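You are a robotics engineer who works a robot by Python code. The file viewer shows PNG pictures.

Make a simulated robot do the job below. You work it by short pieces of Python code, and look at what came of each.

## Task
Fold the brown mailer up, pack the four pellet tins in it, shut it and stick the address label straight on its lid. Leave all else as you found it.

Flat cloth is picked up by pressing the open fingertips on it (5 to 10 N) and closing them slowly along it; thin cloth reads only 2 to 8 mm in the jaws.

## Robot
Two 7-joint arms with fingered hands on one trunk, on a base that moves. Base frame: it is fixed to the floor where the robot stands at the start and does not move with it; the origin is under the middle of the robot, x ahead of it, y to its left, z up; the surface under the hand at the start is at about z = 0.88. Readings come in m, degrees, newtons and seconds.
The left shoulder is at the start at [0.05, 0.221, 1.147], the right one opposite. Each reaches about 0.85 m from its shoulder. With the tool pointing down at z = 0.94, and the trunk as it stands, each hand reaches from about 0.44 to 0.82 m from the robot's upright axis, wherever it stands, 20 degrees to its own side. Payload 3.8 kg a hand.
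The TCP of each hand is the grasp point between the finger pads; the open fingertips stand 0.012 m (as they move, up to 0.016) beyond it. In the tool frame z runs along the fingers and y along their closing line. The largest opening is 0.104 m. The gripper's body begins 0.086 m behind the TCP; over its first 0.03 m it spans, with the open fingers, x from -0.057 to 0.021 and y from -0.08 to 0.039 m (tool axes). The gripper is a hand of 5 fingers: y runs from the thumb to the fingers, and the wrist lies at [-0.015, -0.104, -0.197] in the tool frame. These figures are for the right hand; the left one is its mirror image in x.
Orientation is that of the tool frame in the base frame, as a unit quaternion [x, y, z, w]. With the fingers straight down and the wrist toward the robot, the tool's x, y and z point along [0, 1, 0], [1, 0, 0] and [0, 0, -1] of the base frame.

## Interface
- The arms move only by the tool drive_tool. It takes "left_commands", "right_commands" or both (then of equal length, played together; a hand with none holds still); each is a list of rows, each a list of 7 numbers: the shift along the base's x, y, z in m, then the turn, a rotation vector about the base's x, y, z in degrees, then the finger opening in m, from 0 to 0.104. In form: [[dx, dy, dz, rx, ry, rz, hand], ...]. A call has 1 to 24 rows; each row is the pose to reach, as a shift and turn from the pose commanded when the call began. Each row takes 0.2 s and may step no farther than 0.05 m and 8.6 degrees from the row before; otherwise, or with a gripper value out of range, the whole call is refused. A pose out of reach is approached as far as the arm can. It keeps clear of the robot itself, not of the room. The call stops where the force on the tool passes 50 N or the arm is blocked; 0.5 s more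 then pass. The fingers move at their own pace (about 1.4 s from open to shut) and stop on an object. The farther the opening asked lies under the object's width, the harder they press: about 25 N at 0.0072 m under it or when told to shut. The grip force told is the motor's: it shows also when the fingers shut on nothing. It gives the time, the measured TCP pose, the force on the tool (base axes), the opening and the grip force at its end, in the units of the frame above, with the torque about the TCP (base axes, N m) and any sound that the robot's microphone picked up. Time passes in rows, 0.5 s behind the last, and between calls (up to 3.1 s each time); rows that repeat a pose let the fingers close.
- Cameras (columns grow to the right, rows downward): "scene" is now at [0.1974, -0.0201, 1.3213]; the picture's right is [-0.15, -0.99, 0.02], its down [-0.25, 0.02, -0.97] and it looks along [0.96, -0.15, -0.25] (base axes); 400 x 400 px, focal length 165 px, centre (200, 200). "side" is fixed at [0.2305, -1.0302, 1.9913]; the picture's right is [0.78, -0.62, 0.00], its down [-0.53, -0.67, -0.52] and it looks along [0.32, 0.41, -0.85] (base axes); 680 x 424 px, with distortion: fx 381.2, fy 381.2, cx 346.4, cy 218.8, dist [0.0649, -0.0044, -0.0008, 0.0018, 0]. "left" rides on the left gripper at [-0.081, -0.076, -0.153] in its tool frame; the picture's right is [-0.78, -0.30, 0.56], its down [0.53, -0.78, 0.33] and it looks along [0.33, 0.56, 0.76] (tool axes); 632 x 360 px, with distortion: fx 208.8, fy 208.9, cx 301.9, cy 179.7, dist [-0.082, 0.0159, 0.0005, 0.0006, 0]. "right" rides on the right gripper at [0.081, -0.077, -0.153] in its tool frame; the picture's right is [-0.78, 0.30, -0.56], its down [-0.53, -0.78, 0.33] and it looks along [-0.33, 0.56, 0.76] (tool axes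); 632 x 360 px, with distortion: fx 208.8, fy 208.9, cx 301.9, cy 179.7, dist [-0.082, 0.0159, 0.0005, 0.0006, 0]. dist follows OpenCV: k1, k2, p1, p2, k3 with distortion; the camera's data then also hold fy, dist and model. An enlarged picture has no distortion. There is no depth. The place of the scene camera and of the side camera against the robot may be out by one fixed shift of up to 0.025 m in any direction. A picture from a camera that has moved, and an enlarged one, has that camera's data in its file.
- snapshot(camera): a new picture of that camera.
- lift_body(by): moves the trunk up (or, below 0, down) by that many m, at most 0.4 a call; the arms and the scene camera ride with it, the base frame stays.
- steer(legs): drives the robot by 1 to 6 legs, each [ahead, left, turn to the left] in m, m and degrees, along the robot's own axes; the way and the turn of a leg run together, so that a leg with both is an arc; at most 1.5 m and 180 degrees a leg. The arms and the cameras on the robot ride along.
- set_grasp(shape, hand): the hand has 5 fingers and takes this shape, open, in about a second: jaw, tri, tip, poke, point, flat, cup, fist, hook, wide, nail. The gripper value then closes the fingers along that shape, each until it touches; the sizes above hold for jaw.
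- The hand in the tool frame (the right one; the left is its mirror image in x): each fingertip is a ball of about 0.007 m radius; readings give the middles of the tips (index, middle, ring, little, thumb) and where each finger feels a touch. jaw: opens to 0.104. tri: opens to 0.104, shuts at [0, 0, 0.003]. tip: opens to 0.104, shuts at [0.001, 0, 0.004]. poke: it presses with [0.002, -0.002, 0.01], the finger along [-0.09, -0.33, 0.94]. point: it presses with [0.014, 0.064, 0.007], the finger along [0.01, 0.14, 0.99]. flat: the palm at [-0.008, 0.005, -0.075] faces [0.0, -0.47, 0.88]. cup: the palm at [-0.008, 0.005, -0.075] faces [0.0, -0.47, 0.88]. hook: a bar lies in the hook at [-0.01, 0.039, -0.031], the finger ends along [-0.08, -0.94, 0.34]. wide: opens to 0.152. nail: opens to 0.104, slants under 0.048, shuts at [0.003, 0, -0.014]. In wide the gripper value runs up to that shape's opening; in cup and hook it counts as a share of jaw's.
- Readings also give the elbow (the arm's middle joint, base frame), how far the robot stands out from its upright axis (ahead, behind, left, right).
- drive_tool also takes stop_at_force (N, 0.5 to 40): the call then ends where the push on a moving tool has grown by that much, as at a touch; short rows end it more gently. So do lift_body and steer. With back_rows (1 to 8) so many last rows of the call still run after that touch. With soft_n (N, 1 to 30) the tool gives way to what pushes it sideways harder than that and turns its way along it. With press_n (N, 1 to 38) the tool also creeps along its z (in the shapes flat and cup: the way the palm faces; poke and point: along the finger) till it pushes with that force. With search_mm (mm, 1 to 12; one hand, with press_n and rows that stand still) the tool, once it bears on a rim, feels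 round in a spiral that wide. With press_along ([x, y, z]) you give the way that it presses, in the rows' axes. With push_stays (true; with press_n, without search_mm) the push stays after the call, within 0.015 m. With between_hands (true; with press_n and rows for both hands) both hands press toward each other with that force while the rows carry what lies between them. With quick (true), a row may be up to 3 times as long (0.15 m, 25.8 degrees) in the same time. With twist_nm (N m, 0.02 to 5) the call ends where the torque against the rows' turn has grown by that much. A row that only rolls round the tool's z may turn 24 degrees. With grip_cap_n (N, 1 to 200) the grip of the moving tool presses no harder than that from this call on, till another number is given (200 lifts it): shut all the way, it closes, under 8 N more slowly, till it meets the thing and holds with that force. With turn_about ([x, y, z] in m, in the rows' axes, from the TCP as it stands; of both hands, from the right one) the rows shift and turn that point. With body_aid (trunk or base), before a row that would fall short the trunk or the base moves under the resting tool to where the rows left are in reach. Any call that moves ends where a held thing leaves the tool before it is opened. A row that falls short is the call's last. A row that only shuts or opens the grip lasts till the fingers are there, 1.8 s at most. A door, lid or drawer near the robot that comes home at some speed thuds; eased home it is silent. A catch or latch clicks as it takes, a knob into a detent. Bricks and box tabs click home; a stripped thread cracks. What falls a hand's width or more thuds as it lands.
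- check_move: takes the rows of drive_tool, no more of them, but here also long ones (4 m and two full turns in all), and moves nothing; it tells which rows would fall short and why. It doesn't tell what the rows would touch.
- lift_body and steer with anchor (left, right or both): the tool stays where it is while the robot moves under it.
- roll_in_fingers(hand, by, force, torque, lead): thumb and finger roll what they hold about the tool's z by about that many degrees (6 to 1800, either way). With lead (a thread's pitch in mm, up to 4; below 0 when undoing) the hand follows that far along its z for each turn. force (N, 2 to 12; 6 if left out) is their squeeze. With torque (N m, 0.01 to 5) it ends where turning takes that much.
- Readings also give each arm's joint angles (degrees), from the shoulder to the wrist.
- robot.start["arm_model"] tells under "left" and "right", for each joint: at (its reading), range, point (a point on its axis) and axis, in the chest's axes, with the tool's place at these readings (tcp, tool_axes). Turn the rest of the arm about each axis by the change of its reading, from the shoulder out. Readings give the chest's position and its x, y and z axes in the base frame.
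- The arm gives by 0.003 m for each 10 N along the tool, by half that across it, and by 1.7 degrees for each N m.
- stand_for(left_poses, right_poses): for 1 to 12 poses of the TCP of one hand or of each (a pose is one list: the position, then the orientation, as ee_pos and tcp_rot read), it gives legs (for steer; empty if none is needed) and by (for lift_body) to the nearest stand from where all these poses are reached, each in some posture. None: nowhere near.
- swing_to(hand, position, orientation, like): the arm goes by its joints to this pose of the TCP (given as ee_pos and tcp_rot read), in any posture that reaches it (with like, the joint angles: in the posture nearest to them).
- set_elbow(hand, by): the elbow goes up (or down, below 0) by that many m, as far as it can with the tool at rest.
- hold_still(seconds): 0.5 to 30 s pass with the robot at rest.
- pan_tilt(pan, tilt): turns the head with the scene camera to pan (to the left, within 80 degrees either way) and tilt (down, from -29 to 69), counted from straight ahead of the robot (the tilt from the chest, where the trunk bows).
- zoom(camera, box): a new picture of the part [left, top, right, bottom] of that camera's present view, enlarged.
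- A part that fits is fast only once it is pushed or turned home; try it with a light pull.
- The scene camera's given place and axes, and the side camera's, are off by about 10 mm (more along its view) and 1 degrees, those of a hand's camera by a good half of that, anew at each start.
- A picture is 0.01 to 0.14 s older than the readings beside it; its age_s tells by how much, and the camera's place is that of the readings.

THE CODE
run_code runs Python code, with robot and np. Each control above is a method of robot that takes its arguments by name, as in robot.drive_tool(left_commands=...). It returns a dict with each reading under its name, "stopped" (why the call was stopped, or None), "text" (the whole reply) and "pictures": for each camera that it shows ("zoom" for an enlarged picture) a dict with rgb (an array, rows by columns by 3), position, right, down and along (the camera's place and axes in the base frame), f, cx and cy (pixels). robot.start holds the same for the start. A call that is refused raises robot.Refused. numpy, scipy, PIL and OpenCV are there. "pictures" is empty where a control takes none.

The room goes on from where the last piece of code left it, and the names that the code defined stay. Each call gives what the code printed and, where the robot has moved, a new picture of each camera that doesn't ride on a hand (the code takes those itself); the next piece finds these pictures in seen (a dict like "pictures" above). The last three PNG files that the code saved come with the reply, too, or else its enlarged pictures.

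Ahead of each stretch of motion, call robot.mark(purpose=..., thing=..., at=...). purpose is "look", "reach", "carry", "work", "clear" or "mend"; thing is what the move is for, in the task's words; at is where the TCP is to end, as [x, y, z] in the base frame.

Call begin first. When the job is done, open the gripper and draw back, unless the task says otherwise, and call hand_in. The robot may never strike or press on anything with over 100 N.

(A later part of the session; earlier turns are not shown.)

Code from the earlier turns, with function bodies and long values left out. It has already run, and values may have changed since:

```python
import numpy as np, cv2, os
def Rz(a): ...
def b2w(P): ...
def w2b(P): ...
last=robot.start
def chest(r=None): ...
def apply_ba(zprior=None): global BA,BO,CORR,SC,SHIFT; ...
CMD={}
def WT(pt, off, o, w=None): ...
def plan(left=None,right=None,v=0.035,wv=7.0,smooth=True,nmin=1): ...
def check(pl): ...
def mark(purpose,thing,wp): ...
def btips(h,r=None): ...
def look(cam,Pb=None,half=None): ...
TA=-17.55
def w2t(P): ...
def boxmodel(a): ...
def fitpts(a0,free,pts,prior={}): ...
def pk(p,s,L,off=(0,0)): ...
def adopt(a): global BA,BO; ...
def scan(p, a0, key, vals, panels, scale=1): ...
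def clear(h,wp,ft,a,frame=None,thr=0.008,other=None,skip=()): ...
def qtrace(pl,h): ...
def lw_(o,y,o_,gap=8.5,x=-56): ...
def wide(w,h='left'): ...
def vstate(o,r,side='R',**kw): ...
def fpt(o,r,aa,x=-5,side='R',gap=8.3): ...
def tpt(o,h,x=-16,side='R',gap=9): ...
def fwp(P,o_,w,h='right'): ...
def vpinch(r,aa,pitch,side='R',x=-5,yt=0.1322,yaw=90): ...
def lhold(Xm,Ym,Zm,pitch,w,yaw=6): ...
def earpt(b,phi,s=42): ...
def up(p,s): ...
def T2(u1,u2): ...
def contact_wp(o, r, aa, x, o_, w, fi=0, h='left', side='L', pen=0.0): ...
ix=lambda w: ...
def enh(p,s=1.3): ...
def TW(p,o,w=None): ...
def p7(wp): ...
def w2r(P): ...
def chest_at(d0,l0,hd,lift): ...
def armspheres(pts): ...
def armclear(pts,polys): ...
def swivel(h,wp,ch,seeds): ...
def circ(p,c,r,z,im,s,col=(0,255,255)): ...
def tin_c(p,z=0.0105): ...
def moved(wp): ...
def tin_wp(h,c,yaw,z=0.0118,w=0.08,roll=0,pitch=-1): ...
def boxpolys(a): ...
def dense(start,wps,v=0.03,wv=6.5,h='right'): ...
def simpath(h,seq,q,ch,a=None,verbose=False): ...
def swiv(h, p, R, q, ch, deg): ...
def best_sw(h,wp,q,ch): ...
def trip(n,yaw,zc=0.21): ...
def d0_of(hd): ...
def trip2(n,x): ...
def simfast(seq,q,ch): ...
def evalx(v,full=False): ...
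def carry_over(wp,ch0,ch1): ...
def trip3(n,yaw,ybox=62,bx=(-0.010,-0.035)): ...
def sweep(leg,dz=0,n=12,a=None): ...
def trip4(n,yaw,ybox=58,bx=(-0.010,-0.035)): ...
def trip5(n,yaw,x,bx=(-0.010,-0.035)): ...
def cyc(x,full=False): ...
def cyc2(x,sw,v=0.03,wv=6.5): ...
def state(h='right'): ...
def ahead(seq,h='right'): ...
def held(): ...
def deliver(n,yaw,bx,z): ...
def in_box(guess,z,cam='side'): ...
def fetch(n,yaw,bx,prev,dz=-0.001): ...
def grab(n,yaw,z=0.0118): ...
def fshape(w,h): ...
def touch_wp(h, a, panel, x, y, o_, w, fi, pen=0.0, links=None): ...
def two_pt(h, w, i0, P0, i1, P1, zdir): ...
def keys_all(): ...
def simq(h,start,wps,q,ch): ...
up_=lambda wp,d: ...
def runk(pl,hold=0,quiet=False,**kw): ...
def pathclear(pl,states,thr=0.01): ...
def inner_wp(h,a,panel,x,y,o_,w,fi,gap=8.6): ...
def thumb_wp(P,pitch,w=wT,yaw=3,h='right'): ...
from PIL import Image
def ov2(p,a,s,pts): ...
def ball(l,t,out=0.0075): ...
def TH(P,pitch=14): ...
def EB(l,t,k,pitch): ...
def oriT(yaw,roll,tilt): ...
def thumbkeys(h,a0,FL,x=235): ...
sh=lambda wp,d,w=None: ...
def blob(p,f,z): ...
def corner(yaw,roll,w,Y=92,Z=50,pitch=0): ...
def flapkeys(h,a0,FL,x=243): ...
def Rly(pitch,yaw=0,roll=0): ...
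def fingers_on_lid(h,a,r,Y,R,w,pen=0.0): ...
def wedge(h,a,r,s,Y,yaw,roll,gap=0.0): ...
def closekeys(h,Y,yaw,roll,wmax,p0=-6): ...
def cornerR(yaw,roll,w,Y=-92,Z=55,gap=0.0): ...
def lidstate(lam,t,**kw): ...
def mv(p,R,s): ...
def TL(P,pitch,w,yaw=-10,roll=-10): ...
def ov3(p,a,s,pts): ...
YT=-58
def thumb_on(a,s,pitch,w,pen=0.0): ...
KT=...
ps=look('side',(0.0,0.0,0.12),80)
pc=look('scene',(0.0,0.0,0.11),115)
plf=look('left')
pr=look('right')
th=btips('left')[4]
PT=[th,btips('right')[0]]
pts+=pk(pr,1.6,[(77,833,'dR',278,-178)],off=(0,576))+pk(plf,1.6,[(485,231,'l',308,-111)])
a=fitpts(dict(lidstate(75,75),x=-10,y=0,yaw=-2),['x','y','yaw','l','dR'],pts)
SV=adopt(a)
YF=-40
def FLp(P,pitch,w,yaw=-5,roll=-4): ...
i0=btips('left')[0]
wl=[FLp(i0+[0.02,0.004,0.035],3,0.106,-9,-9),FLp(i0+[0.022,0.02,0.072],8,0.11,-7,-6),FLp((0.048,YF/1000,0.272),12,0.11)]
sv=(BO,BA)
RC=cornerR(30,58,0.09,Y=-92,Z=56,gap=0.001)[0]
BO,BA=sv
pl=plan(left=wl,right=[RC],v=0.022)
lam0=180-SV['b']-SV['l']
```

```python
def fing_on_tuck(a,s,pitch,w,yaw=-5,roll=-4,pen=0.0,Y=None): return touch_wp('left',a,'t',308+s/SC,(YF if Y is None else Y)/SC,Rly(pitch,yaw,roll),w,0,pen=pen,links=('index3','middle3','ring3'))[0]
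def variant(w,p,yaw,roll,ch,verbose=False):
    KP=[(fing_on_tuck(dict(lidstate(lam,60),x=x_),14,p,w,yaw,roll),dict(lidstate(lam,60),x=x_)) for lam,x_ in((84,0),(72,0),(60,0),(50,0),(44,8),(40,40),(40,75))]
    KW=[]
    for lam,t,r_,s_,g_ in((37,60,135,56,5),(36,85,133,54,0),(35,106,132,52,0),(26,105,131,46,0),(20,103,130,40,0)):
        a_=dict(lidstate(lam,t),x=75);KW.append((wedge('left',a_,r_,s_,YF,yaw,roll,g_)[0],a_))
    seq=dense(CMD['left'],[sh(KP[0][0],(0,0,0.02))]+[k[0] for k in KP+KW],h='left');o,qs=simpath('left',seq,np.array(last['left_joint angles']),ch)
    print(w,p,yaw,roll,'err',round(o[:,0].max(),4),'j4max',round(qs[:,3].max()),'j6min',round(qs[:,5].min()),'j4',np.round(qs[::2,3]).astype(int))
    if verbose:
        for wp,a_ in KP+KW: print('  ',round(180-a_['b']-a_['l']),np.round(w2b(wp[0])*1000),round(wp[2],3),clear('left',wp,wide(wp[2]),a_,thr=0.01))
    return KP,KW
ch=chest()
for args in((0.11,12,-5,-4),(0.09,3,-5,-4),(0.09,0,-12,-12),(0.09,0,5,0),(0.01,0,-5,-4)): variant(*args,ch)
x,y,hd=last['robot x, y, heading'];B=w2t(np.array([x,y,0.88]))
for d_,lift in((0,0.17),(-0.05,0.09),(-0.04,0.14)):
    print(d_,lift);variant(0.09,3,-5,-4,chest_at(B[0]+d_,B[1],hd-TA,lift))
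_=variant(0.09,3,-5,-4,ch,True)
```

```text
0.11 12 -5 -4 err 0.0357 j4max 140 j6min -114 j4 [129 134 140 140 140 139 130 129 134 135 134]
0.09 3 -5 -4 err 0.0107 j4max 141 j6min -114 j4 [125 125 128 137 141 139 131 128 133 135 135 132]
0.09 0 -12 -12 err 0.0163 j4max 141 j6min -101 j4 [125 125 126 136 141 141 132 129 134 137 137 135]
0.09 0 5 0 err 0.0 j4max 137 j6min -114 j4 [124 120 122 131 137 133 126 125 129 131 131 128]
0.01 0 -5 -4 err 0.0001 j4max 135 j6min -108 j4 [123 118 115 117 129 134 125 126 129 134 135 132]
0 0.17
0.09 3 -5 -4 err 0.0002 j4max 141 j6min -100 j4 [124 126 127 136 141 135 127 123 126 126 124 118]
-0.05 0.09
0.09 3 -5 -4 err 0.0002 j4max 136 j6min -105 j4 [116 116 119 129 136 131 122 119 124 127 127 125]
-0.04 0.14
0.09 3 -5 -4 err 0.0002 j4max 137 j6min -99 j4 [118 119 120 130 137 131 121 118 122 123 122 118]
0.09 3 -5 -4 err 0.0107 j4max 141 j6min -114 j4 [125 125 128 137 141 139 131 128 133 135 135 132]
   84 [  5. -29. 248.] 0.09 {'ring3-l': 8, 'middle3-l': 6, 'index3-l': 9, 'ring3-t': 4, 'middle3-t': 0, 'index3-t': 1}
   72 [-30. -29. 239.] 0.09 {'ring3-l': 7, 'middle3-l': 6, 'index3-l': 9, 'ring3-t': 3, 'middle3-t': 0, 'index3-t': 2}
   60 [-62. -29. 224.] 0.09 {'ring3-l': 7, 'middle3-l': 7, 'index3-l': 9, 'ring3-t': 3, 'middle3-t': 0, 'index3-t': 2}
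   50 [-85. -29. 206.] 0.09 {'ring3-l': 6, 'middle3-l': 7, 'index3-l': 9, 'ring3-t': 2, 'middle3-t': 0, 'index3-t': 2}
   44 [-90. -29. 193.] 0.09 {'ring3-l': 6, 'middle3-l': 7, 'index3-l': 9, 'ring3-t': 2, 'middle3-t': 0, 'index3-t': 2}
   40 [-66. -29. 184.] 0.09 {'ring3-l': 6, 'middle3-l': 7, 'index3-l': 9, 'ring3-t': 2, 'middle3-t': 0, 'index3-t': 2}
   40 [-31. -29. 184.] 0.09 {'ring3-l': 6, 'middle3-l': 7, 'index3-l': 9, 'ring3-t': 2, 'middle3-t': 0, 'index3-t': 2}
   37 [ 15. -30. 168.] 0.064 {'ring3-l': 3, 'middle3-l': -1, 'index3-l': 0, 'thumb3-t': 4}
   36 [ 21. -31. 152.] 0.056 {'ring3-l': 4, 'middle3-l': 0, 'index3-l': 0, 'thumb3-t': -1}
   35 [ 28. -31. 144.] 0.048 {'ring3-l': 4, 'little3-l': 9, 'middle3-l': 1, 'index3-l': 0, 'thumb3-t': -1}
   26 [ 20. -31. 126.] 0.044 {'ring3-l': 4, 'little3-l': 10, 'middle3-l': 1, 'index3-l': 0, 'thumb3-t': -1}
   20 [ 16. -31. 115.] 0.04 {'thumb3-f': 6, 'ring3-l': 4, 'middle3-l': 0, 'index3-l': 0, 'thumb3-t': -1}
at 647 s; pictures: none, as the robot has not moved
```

```python
for args in((0.08,-2,2,-6),(0.08,-2,0,-8),(0.08,0,3,-8)): variant(*args,ch)
KP,KW=variant(0.08,-1,2,-7,ch,True)
YW,RL,PP=2,-7,-1
wl=[FLp(i0+[0.018,0.004,0.035],1,0.098,-8,-10),FLp(i0+[0.02,0.02,0.07],0,0.09,-3,-9),FLp((0.046,YF/1000,0.268),PP,0.08,YW,RL)]
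sv=(BO,BA);BO=b2w((0.075,0,0));RC=cornerR(30,58,0.09,Y=-92,Z=56,gap=0.001)[0];BO,BA=sv
pl=plan(left=wl,right=[RC],v=0.022)
pathclear(pl,lambda s:lidstate(lam0+(84-lam0)*min(1,2*s+0.4),68-9*min(1,2*s+0.4)),0.008)
qs=qtrace(pl,'left')
mark('mend','mailer lid',wl[-1])
r=runk(pl)
ps=look('side',(0.02,0.0,0.15),85); pc=look('scene',(0.0,0.0,0.14),115);plf=look('left');pr=look('right')
a=lidstate(84,59)
for nm,p in (('s',ps),('c',pc),('l',plf),('r',pr)):
    print(nm,'l',scan(p,a,'l',np.arange(-5,20,0.5),['l','dR']),'t',scan(p,a,'t',np.arange(45,80,0.5),['t']))
PT=list(btips('left'));print(a['l'],np.round(btips('left')*1000))
Image.fromarray(ov3(ps,a,1.8,PT)).save('/tmp/a.png');Image.fromarray(ov3(pc,a,2.2,PT)).save('/tmp/b.png');Image.fromarray(np.vstack([ov3(plf,a,1.6,PT),ov3(pr,a,1.6,PT)])).save('/tmp/c.png')
```

```text
0.08 -2 2 -6 err 0.0002 j4max 140 j6min -114 j4 [124 121 122 131 139 136 128 128 132 134 134 131]
0.08 -2 0 -8 err 0.0001 j4max 141 j6min -113 j4 [124 122 123 132 140 137 130 129 133 135 135 132]
0.08 0 3 -8 err 0.0001 j4max 142 j6min -113 j4 [124 123 124 134 141 138 130 129 133 135 134 131]
0.08 -1 2 -7 err 0.0001 j4max 141 j6min -114 j4 [124 122 123 133 140 137 129 128 133 135 134 131]
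   84 [ 10. -35. 253.] 0.08 {'ring3-l': 9, 'middle3-l': 7, 'index3-l': 10, 'ring3-t': 2, 'middle3-t': 0, 'index3-t': 3}
   72 [-25. -35. 244.] 0.08 {'ring3-l': 9, 'middle3-l': 8, 'index3-l': 10, 'ring3-t': 2, 'middle3-t': 0, 'index3-t': 3}
   60 [-57. -35. 228.] 0.08 {'ring3-l': 9, 'middle3-l': 8, 'index3-l': 10, 'ring3-t': 2, 'middle3-t': 0, 'index3-t': 3}
   50 [-81. -35. 210.] 0.08 {'ring3-l': 9, 'middle3-l': 9, 'index3-l': 9, 'ring3-t': 2, 'middle3-t': 0, 'index3-t': 3}
   44 [-86. -35. 197.] 0.08 {'ring3-l': 9, 'middle3-l': 9, 'index3-l': 9, 'ring3-t': 2, 'middle3-t': 0, 'index3-t': 3}
   40 [-62. -35. 188.] 0.08 {'ring3-l': 9, 'middle3-l': 8, 'index3-l': 9, 'ring3-t': 2, 'middle3-t': 0, 'index3-t': 2}
   40 [-27. -35. 188.] 0.08 {'ring3-l': 9, 'middle3-l': 8, 'index3-l': 9, 'ring3-t': 2, 'middle3-t': 0, 'index3-t': 2}
   37 [ 15. -35. 167.] 0.063 {'ring3-l': -1, 'little3-l': 9, 'middle3-l': -3, 'index3-l': 0, 'thumb3-t': 4}
   36 [ 21. -35. 152.] 0.055 {'ring3-l': -1, 'little3-l': 5, 'middle3-l': -2, 'index3-l': 0, 'little3-t': 8, 'thumb3-t': -1}
   35 [ 27. -35. 144.] 0.047 {'little3-l': 2, 'little2-l': 7, 'ring3-l': -1, 'middle3-l': -1, 'index3-l': 0, 'little3-t': 5, 'little2-t': 7, 'thumb3-t': -1}
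   26 [ 19. -35. 126.] 0.043 {'little3-l': 3, 'little2-l': 9, 'ring3-l': -1, 'middle3-l': -2, 'index3-l': 0, 'little3-t': 7, 'little2-t': 9, 'thumb3-t': -1}
   20 [ 16. -35. 115.] 0.039 {'thumb3-f': 7, 'ring3-l': -1, 'little3-l': 5, 'middle3-l': -2, 'index3-l': 0, 'thumb3-t': -1}
0 {'left': {'little3-l': 6, 'index1-l': 4, 'ring1-l': 3, 'ring2-l': 1, 'little2-l': 5, 'ring3-l': 5, 'middle3-l': 5, 'index2-l': -2, 'index3-l': 1, 'little3-t': 6, 'ring2-t': 1, 'ring1-t': 3, 'index1-t': 4, 'little2-t': 5, 'index2-t': -2, 'index3-t': 6}}
1 {'left': {'ring2-l': 6, 'ring3-l': 6, 'middle3-l': 7, 'index2-l': 2, 'index3-l': 2, 'ring2-t': 6, 'ring3-t': 6, 'index2-t': 2, 'index3-t': 2}}
left 6 rows worst 0.0 qmin [  69   19  -62  119   45 -112   68] qmax [ 76  22 -56 123  52 -96  77] end [  76   19  -56  123   52 -112   77] maxstep 5.0
t 649.1 stopped: None
left box [ -0.3 -32.5 272.4] F(box) [-0.6  0.6  0.2] w 0.0835 gf 1.5 wide q [80.3, 22.2, -59.6, 123.5, 55.4, -108.3, 79.5]
right box [ 120.6 -123.1   55. ] F(box) [ 0.3 -0.9  0.3] w 0.0894 gf 0.0 jaw q [41.6, 55.3, -55.0, 85.7, 130.2, -44.9, -12.1]
  > left joints allow a turn about the tool's z of: [230.0, -130.0]
  > right joints allow a turn about the tool's z of: [150.0, -70.0]
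s l [(7.5, 2.59), (8.0, 2.08), (7.0, 2.02)] t [(56.0, 3.28), (55.5, 3.28), (55.0, 3.26)]
c l [(16.0, 1.38), (15.5, 1.37), (16.5, 1.36)] t [(58.0, 2.41), (57.5, 2.39), (57.0, 2.32)]
l l [(0.5, 1.19), (-0.5, 1.18), (6.0, 1.17)] t [(56.5, 1.42), (57.5, 1.41), (57.0, 1.4)]
r l [(7.0, 4.8), (6.5, 4.42), (7.5, 4.2)] t [(79.0, 1.62), (77.0, 1.6), (76.0, 1.59)]
7.631377963950229 [[ 48. -37. 269.]
 [ 46. -20. 266.]
 [ 46.  -2. 269.]
 [ 49.  13. 282.]
 [-49. -35. 271.]]
at 649 s; pictures: scene, side, a.png, b.png, c.png
```

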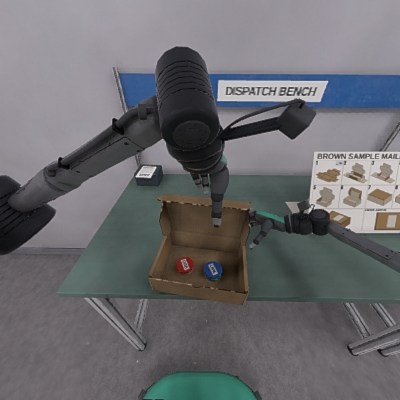

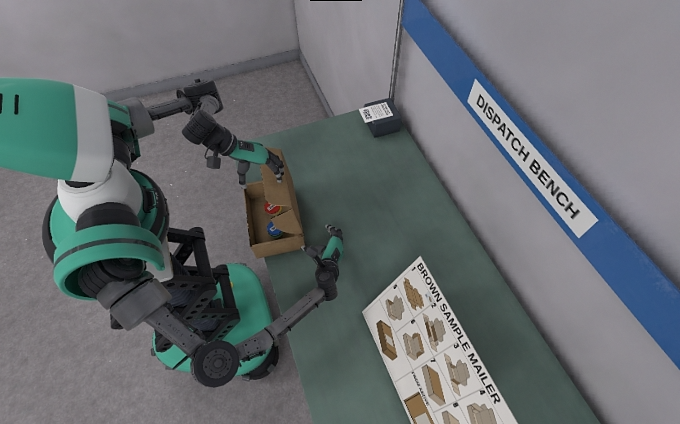

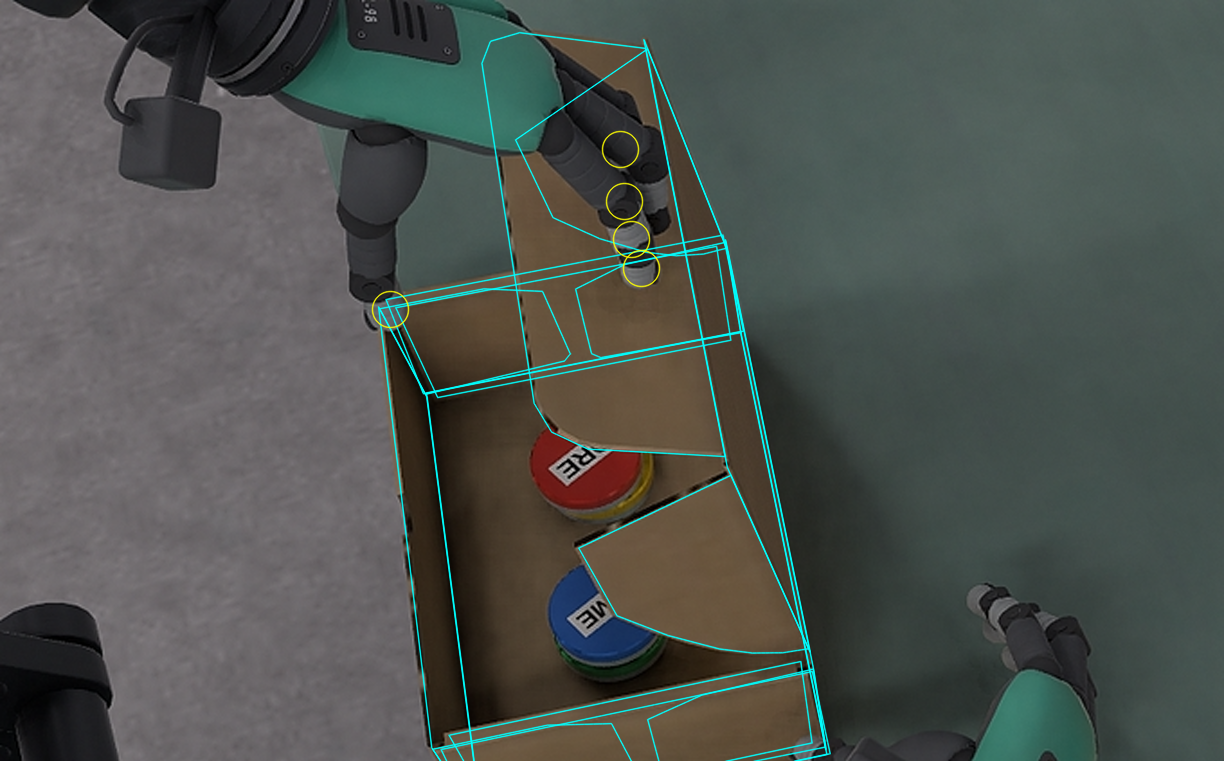

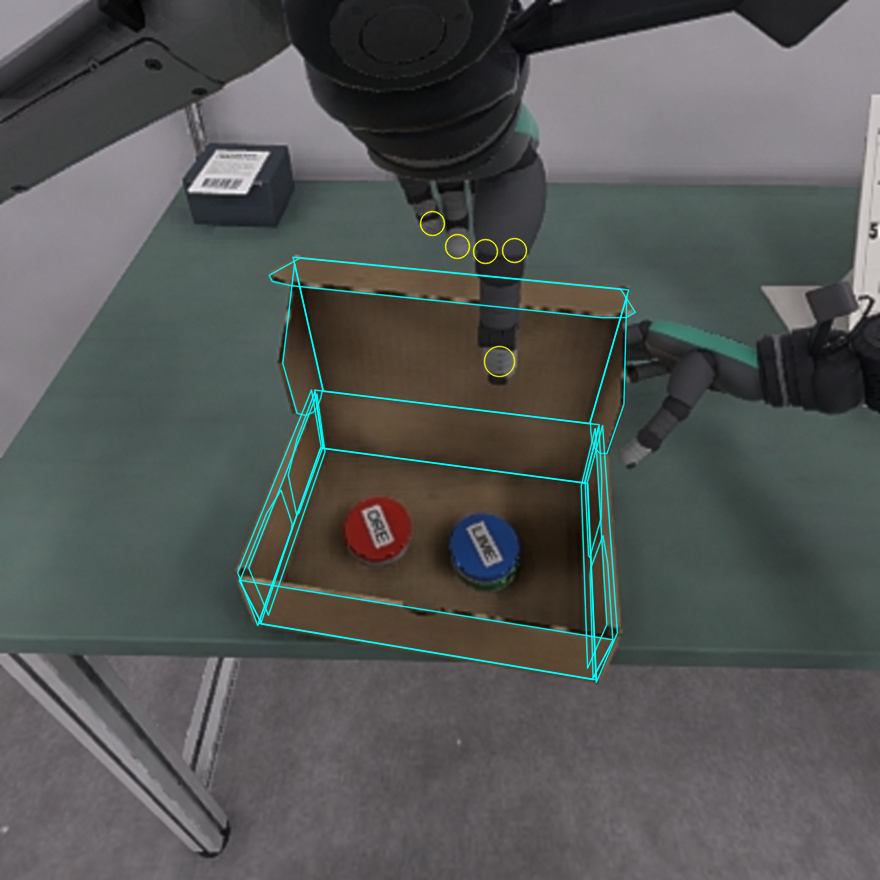

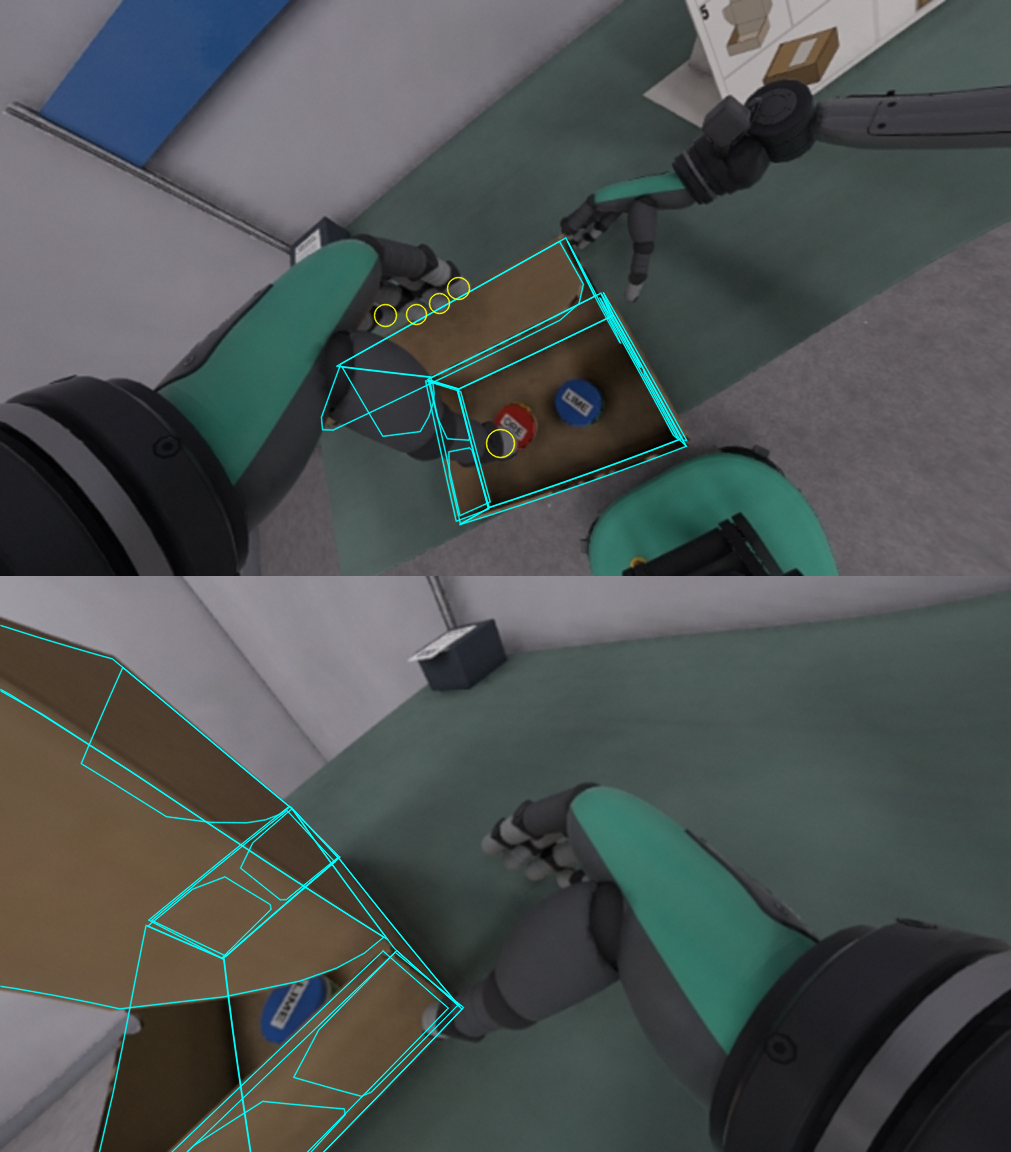

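```python
SV.update(l=7.5,t=57)
KP=[fing_on_tuck(lidstate(lam,t),17,PP,0.08,YW,RL,pen) for lam,t,pen in((84,57,-0.006),(84,57,0.0025),(77,59,0.003),(70,60,0.003),(62,60,0.0025),(55,60,0.002))]
pl=plan(left=KP,v=0.011);qs=qtrace(pl,'left')
mark('work','mailer lid',KP[-1])
r=runk(pl)
def views(a,c=(0.0,0.0,0.12),lr=(25,55),tr=(50,90)):
    global ps,pc,plf,pr
    ps=look('side',c,80); pc=look('scene',c,115);plf=look('left');pr=look('right')
    for nm,p in (('s',ps),('c',pc),('l',plf),('r',pr)):
        print(nm,'l',scan(p,a,'l',np.arange(a['l']-12,a['l']+12,0.5).round(1),['l','dR']),'t',scan(p,a,'t',np.arange(a['t']-18,a['t']+18,0.5),['t']))
    PT=list(btips('left')[[0,4]])+[btips('right')[0]];print('model l',round(a['l'],1),'t',a['t'],np.round(np.array(PT)*1000).tolist(),'FR',np.round(np.array(last['right_wrist_force'])@Rz(BA),1))
    Image.fromarray(ov3(ps,a,1.8,PT)).save('/tmp/a.png');Image.fromarray(ov3(pc,a,2.2,PT)).save('/tmp/b.png');Image.fromarray(np.vstack([ov3(plf,a,1.6,PT),ov3(pr,a,1.6,PT)])).save('/tmp/c.png')
views(lidstate(55,60))
```

```text
left 11 rows worst 0.0002 qmin [  74   22  -66  122   51 -111   79] qmax [  80   24  -61  138   54 -106   91] end [  74   24  -66  138   51 -111   91] maxstep 2.0
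t 651.8 stopped: None
left box [-73.5 -33.3 219.3] F(box) [-0.4  0.1  2.9] w 0.0788 gf 0.0 wide q [88.6, 29.2, -75.4, 138.6, 59.3, -101.3, 97.9]
  > left_touch: [-, [0.0154, 0.0456, 0.0113], -, -, -]
  > left joints allow a turn about the tool's z of: [260.0, -120.0]
s l [(40.6, 3.3), (41.1, 3.03), (40.1, 2.93)] t [(60.0, 2.17), (60.5, 2.17), (61.0, 2.13)]
c l [(27.6, 1.5), (28.1, 1.48), (30.6, 1.46)] t [(73.5, 1.59), (74.5, 1.59), (75.0, 1.57)]
l l [(38.1, 1.51), (38.6, 1.38), (37.6, 1.32)] t [(74.5, 1.15), (74.0, 1.14), (76.0, 1.14)]
r l [(38.1, 2.22), (40.1, 2.22), (39.6, 2.2)] t [(53.0, 1.9), (53.5, 1.9), (54.0, 1.9)]
model l 36.6 t 60 [[-26.0, -38.0, 216.0], [-121.0, -35.0, 217.0], [162.0, -91.0, 59.0]] FR [ 0.3 -0.3  1. ]
at 652 s; pictures: scene, side, a.png, b.png, c.png
```

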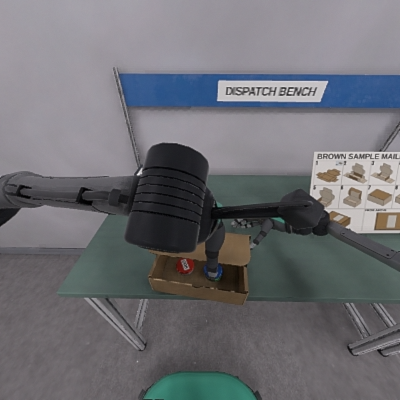

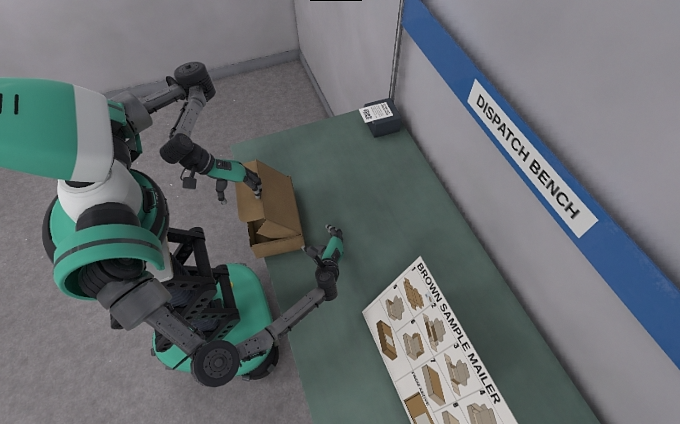

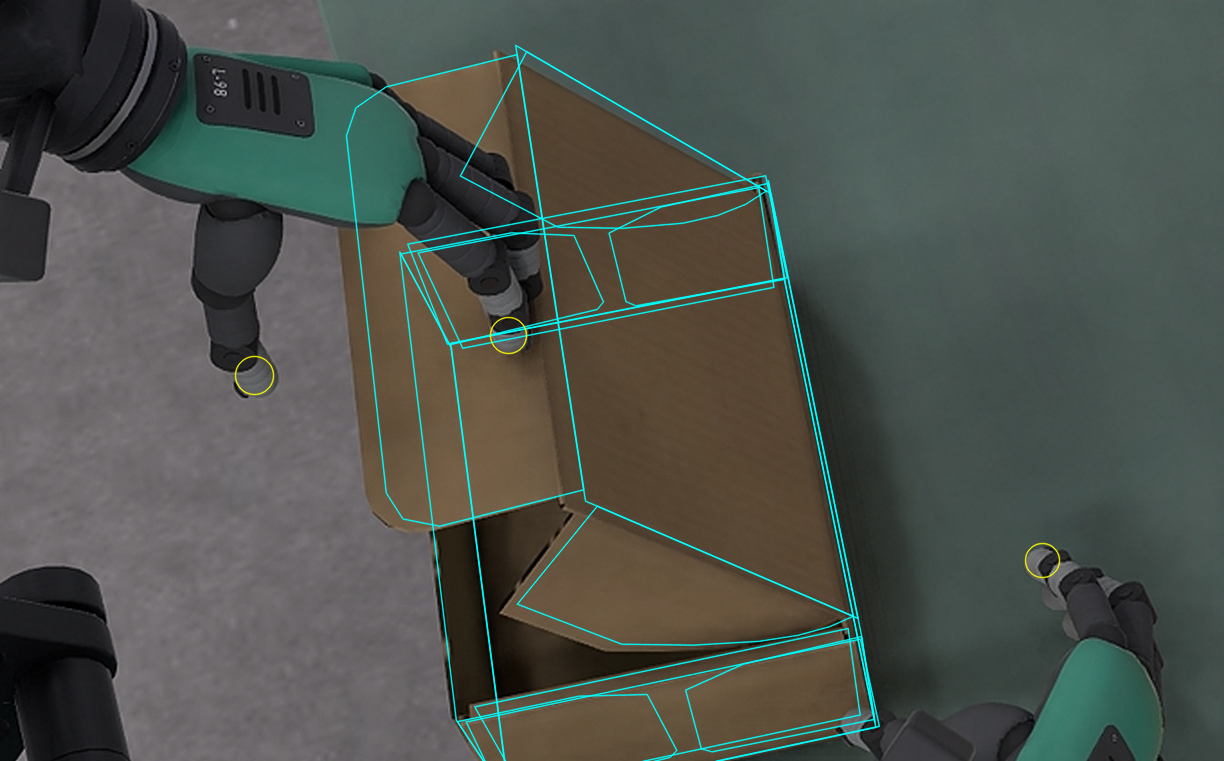

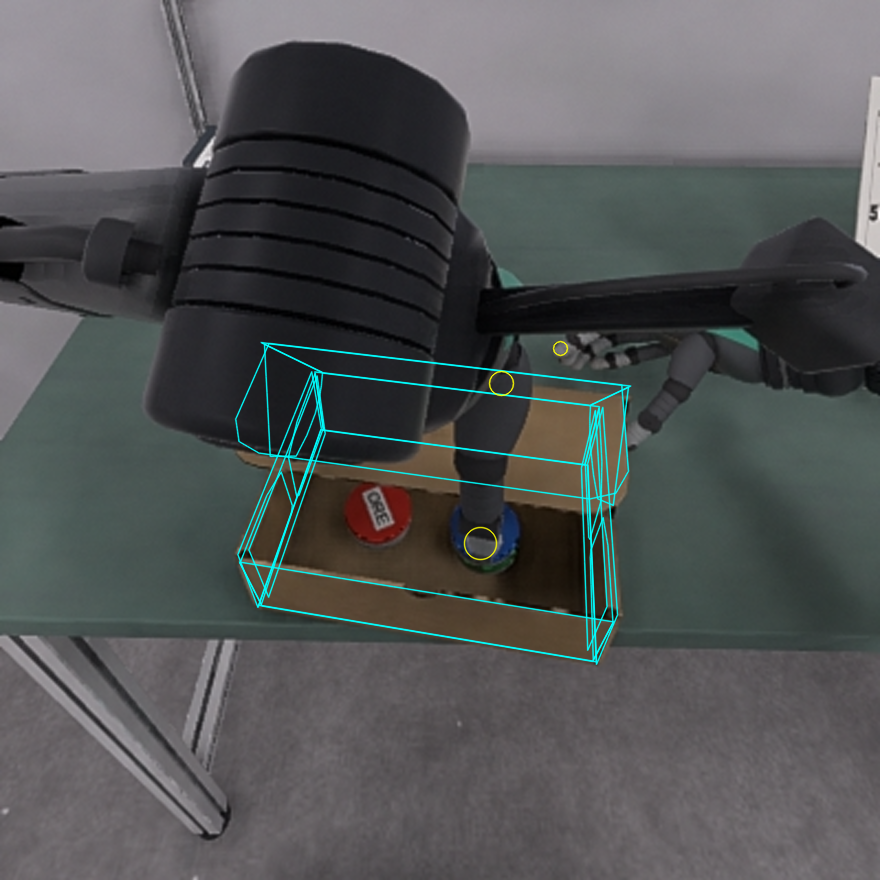

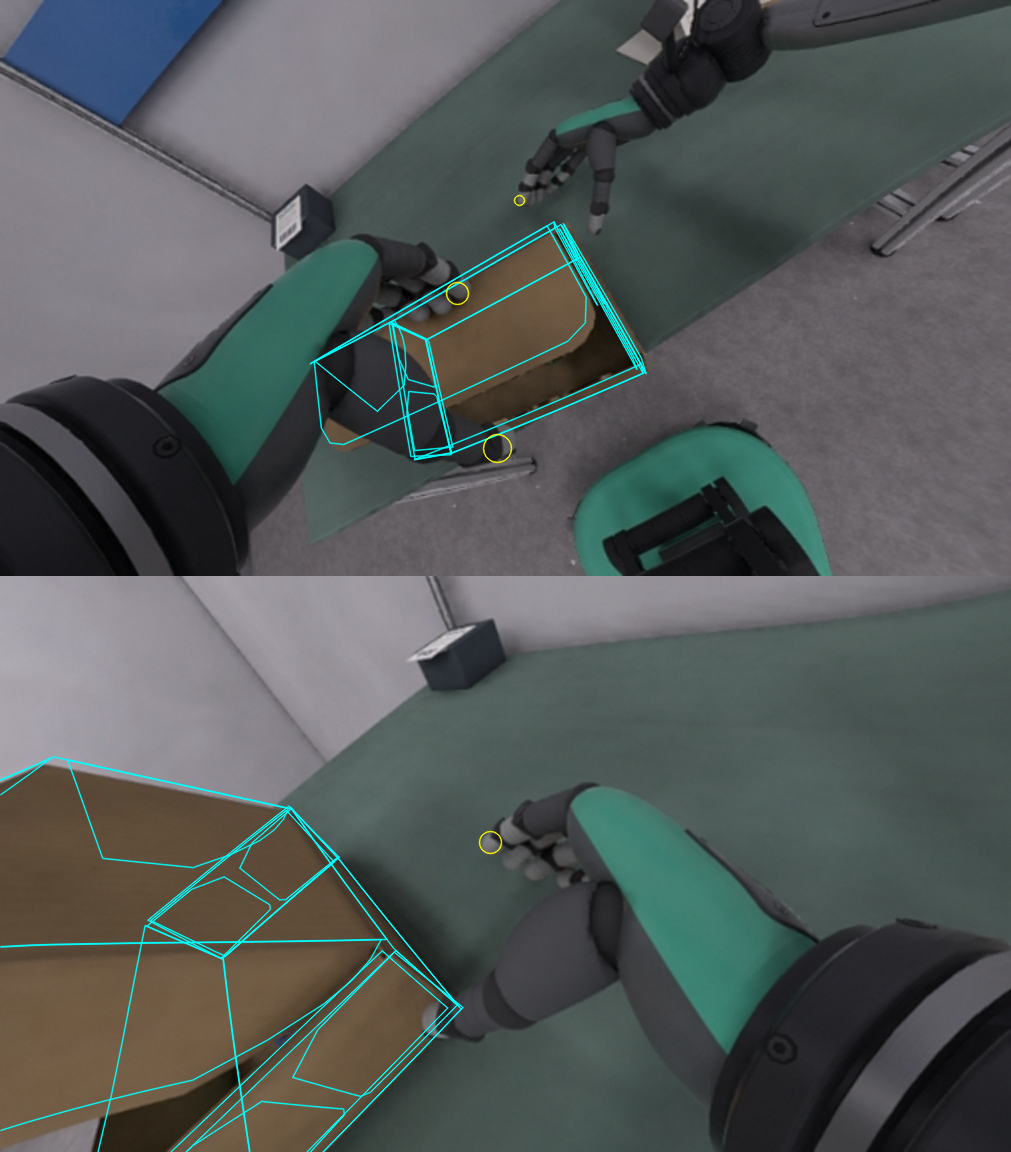

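```python
SV.update(l=40,t=60)
cur=fing_on_tuck(lidstate(51.5,60),10,PP,0.08,YW,RL,0);print('offset to model',np.round((CMD['left'][0]-cur[0])@Rz(BA)*1000,1))
KP=[(fing_on_tuck(dict(lidstate(lam,60),x=x_),s_,p_,w_,YW,RL,-0.0015),dict(lidstate(lam,60),x=x_)) for lam,x_,s_,p_,w_ in((46,0,12,-3,0.064),(41,2,13,-5,0.05),(39,18,13,-4,0.05),(39,46,13,-2,0.05),(39,75,13,0,0.05))]
for wp,a_ in KP: print(np.round(w2b(wp[0])*1000),clear('left',wp,wide(wp[2]),a_,thr=0.014))
pl=plan(left=[k[0] for k in KP],v=0.011);qs=qtrace(pl,'left');print(np.round(qs[:,3]),[round(s[2],3) for s in pl['left']]);check(pl)
```

```text
offset to model [1.4 0.  3.8]
[-80. -35. 204.] {'ring3-l': 9, 'middle2-l': 11, 'middle3-l': 8, 'index3-l': 9, 'ring3-t': 3, 'middle2-t': 11, 'middle3-t': 2, 'index3-t': 4}
[-82. -35. 194.] {'ring2-l': 12, 'ring3-l': 9, 'middle3-l': 6, 'index2-l': 13, 'middle2-l': 7, 'index3-l': 9, 'ring2-t': 12, 'ring3-t': 3, 'middle3-t': 2, 'index2-t': 13, 'middle2-t': 7, 'index3-t': 4}
[-70. -35. 188.] {'ring2-l': 12, 'ring3-l': 9, 'middle3-l': 6, 'index2-l': 13, 'middle2-l': 7, 'index3-l': 9, 'ring2-t': 12, 'ring3-t': 3, 'middle3-t': 2, 'index2-t': 13, 'middle2-t': 7, 'index3-t': 4}
[-42. -35. 187.] {'ring2-l': 12, 'ring3-l': 9, 'middle3-l': 6, 'index2-l': 13, 'middle2-l': 8, 'index3-l': 9, 'ring2-t': 12, 'ring3-t': 3, 'middle3-t': 1, 'index2-t': 13, 'middle2-t': 8, 'index3-t': 4}
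[-13. -35. 186.] {'ring2-l': 13, 'ring3-l': 9, 'middle3-l': 7, 'index2-l': 14, 'middle2-l': 8, 'index3-l': 9, 'ring2-t': 13, 'ring3-t': 3, 'middle3-t': 2, 'index2-t': 14, 'middle2-t': 8, 'index3-t': 4}
left 9 rows worst 0.0002 qmin [  86   29  -81  130   52 -101   91] qmax [ 88  30 -76 139  59 -93  99] end [ 86  30 -81 130  52 -93  91] maxstep 1.0
[139. 139. 138. 137. 135. 134. 132. 131. 130.] [0.068, 0.056, 0.05, 0.05, 0.05, 0.05, 0.05, 0.05, 0.05]
every row is in reach
left fingertips at the last pose, as now bent (base frame): [[0.462, -0.384, 1.064], [0.467, -0.368, 1.062], [0.476, -0.353, 1.064], [0.482, -0.339, 1.077], [0.377, -0.341, 1.064]]
at 652 s; pictures: scene, side
```

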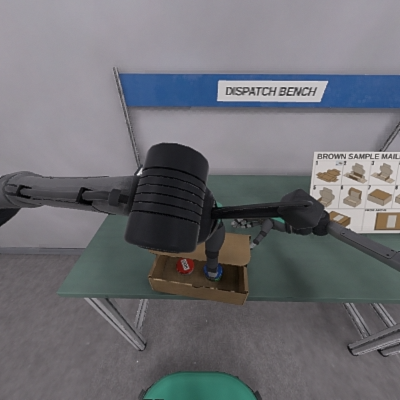

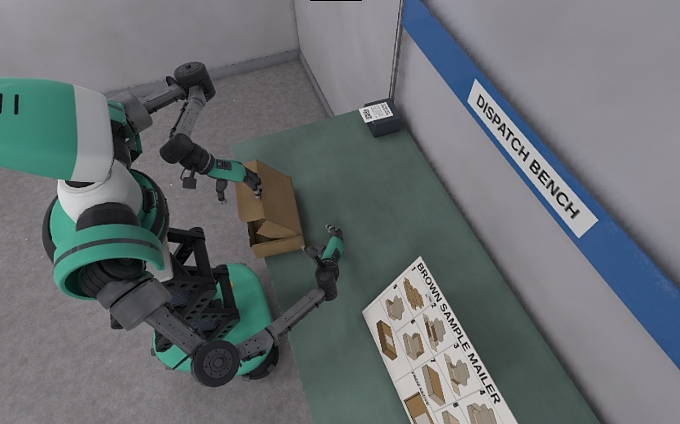

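```python
KP=[(fing_on_tuck(dict(lidstate(lam,60),x=x_),s_,p_,w_,YW,RL,-0.0033),dict(lidstate(lam,60),x=x_)) for lam,x_,s_,p_,w_ in((46,0,13,-3,0.064),(41,2,14,-5,0.05),(39,20,14,-4,0.05),(39,46,14,-2,0.05),(39,75,14,0,0.05))]
p1=plan(left=[k[0] for k in KP[:2]],nmin=5)['left'];p2=dense(KP[1][0],[KP[2][0]],v=0.007,h='left')
pl={'left':p1+p2};qs=qtrace(pl,'left')
mark('work','mailer lid',KP[-1][0])
r=runk(pl)
views(KP[2][1])
```

```text
left 8 rows worst 0.0001 qmin [  86   29  -78  137   57 -101   97] qmax [ 88  30 -76 139  60 -99  99] end [ 86  30 -78 137  57 -99  97] maxstep 1.0
t 653.9 stopped: None
left box [-71.5 -35.2 193.2] F(box) [-2.  -0.4  3.6] w 0.0495 gf 0.1 wide q [85.6, 29.9, -77.8, 137.2, 57.8, -99.2, 96.7]
  > left_touch: [[-0.0011, 0.0335, 0.011], [0.0149, 0.0367, 0.0076], -, -, -]
  > left joints allow a turn about the tool's z of: [260.0, -80.0]
s l [(51.6, 1.57), (52.1, 1.55), (52.6, 1.47)] t [(63.0, 1.78), (63.5, 1.75), (62.5, 1.73)]
c l [(41.1, 1.64), (41.6, 1.62), (40.6, 1.61)] t [(46.0, 1.35), (45.5, 1.34), (45.0, 1.33)]
l l [(46.1, 1.16), (45.1, 1.14), (45.6, 1.13)] t [(77.5, 1.09), (76.5, 1.09), (62.5, 1.08)]
r l [(51.1, 1.69), (51.6, 1.6), (50.6, 1.57)] t [(77.0, 2.17), (77.5, 2.15), (76.5, 2.05)]
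model l 52.6 t 60 [[-39.0, -40.0, 187.0], [-105.0, -37.0, 192.0], [162.0, -92.0, 59.0]] FR [-0.  -0.7 -0.2]
at 654 s; pictures: scene, side, a.png, b.png, c.png
```

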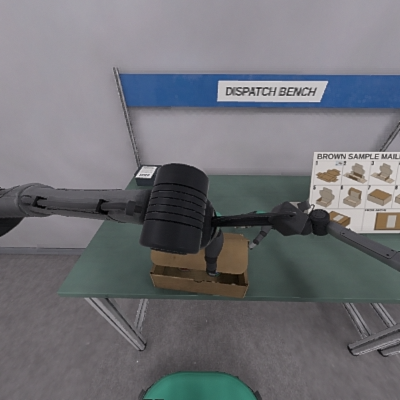

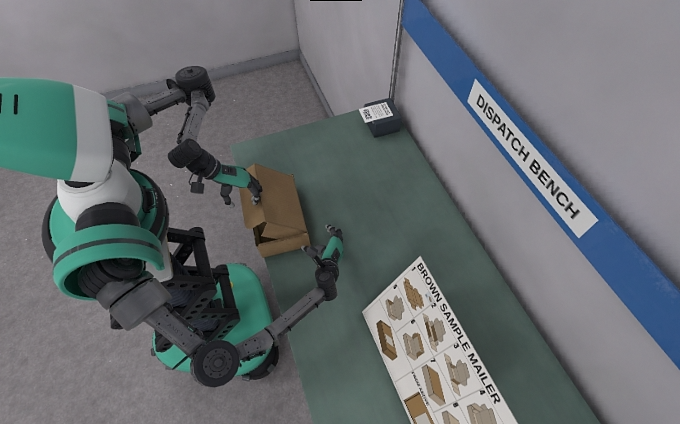

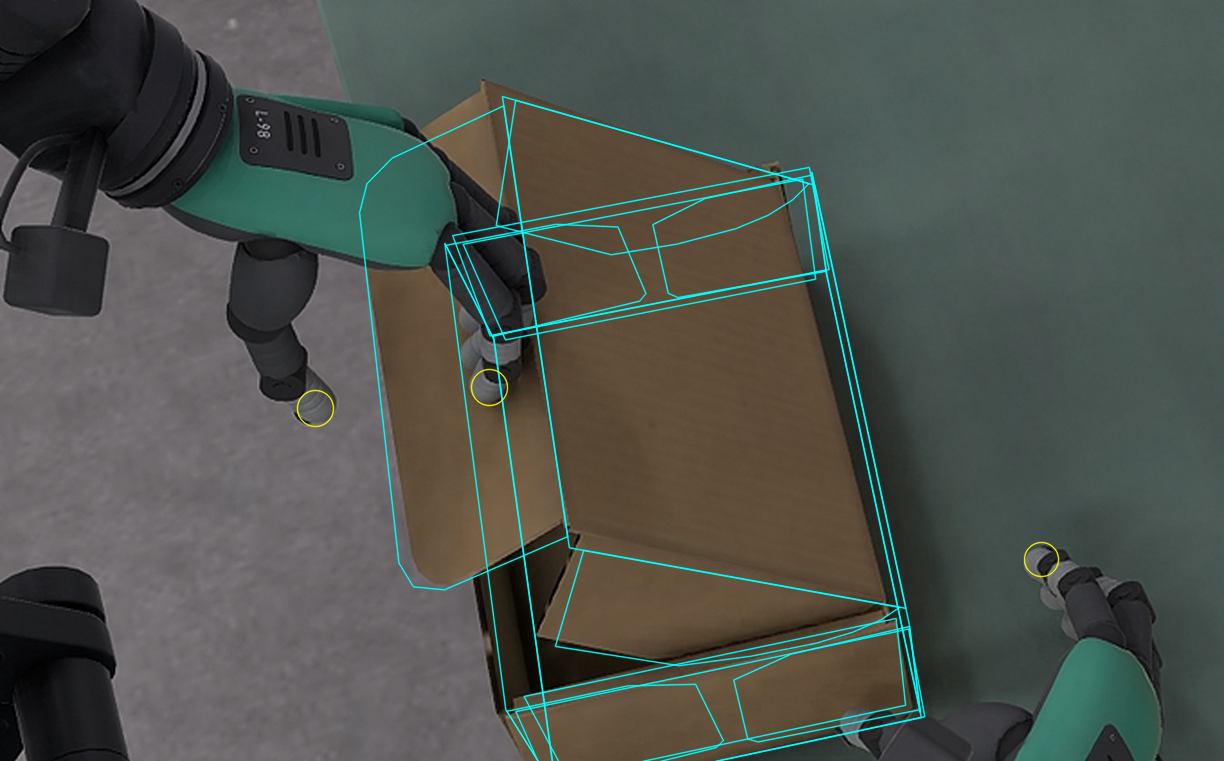

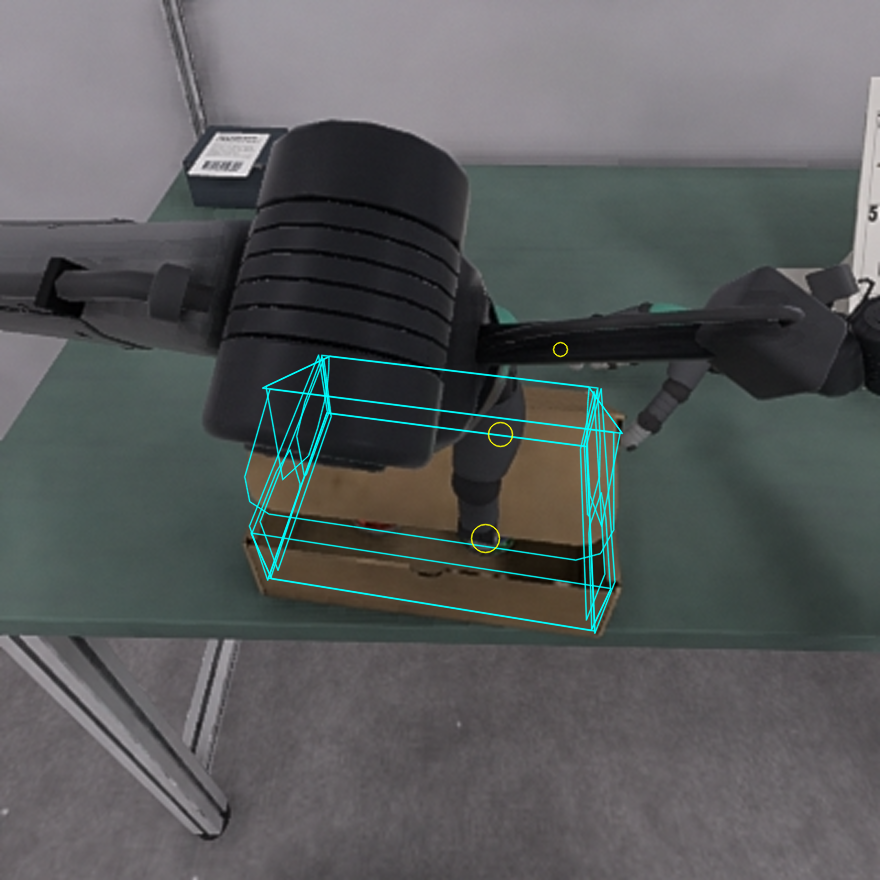

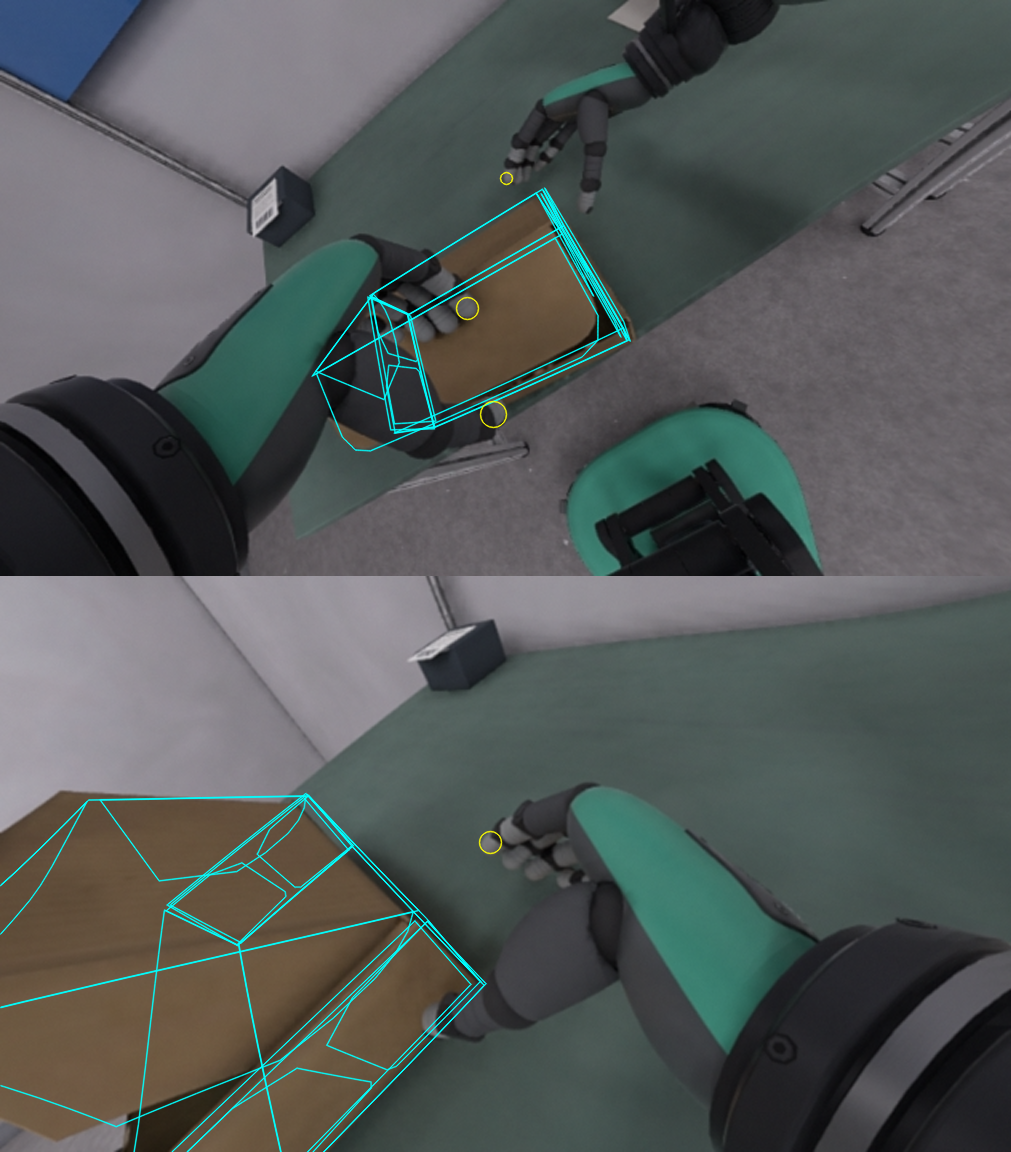

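```python
wp=fing_on_tuck(dict(lidstate(38,60),x=72,y=4),14,-1,0.05,YW,RL,-0.0033)
pl=plan(left=[wp],right=[sh(CMD['right'],(0,0.007,0))],v=0.011)
r=runk(pl)
a=dict(lidstate(41,60),x=64,y=7,yaw=6)
views(a,c=(0.06,0,0.11))
```

```text
t 655.5 stopped: None
left box [-22.1 -29.8 186.1] F(box) [-1.  -0.7  1.9] w 0.0501 gf 0.0 wide q [86.4, 31.4, -80.0, 131.2, 53.4, -93.2, 91.4]
right box [ 122.2 -115.4   54.3] F(box) [ 0.5 -1.1  0.9] w 0.0894 gf 0.1 jaw q [43.6, 55.1, -57.4, 85.9, 130.7, -43.7, -11.8]
  > left_touch: [-, [0.0164, 0.0391, 0.0089], -, -, -]
  > right_touch: [[0.0069, 0.0459, 0.0064], -, -, -, -]
  > left joints allow a turn about the tool's z of: [250.0, -90.0]
  > right joints allow a turn about the tool's z of: [150.0, -70.0]
s l [(48.6, 1.8), (49.1, 1.73), (47.1, 1.72)] t [(77.0, 2.28), (77.5, 2.27), (76.5, 2.25)]
c l [(50.1, 1.23), (51.1, 1.21), (55.1, 1.2)] t [(55.0, 1.43), (54.5, 1.43), (56.5, 1.43)]
l l [(43.6, 1.27), (44.1, 1.24), (43.1, 1.23)] t [(69.0, 1.19), (77.0, 1.18), (75.5, 1.18)]
r l [(48.1, 2.67), (48.6, 2.62), (49.1, 2.48)] t [(73.5, 2.48), (73.0, 2.46), (72.5, 2.45)]
model l 50.6 t 60 [[10.0, -35.0, 182.0], [-55.0, -32.0, 183.0], [164.0, -83.0, 58.0]] FR [ 0.5 -1.1  0.9]
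at 655 s; pictures: scene, side, a.png, b.png, c.png
```

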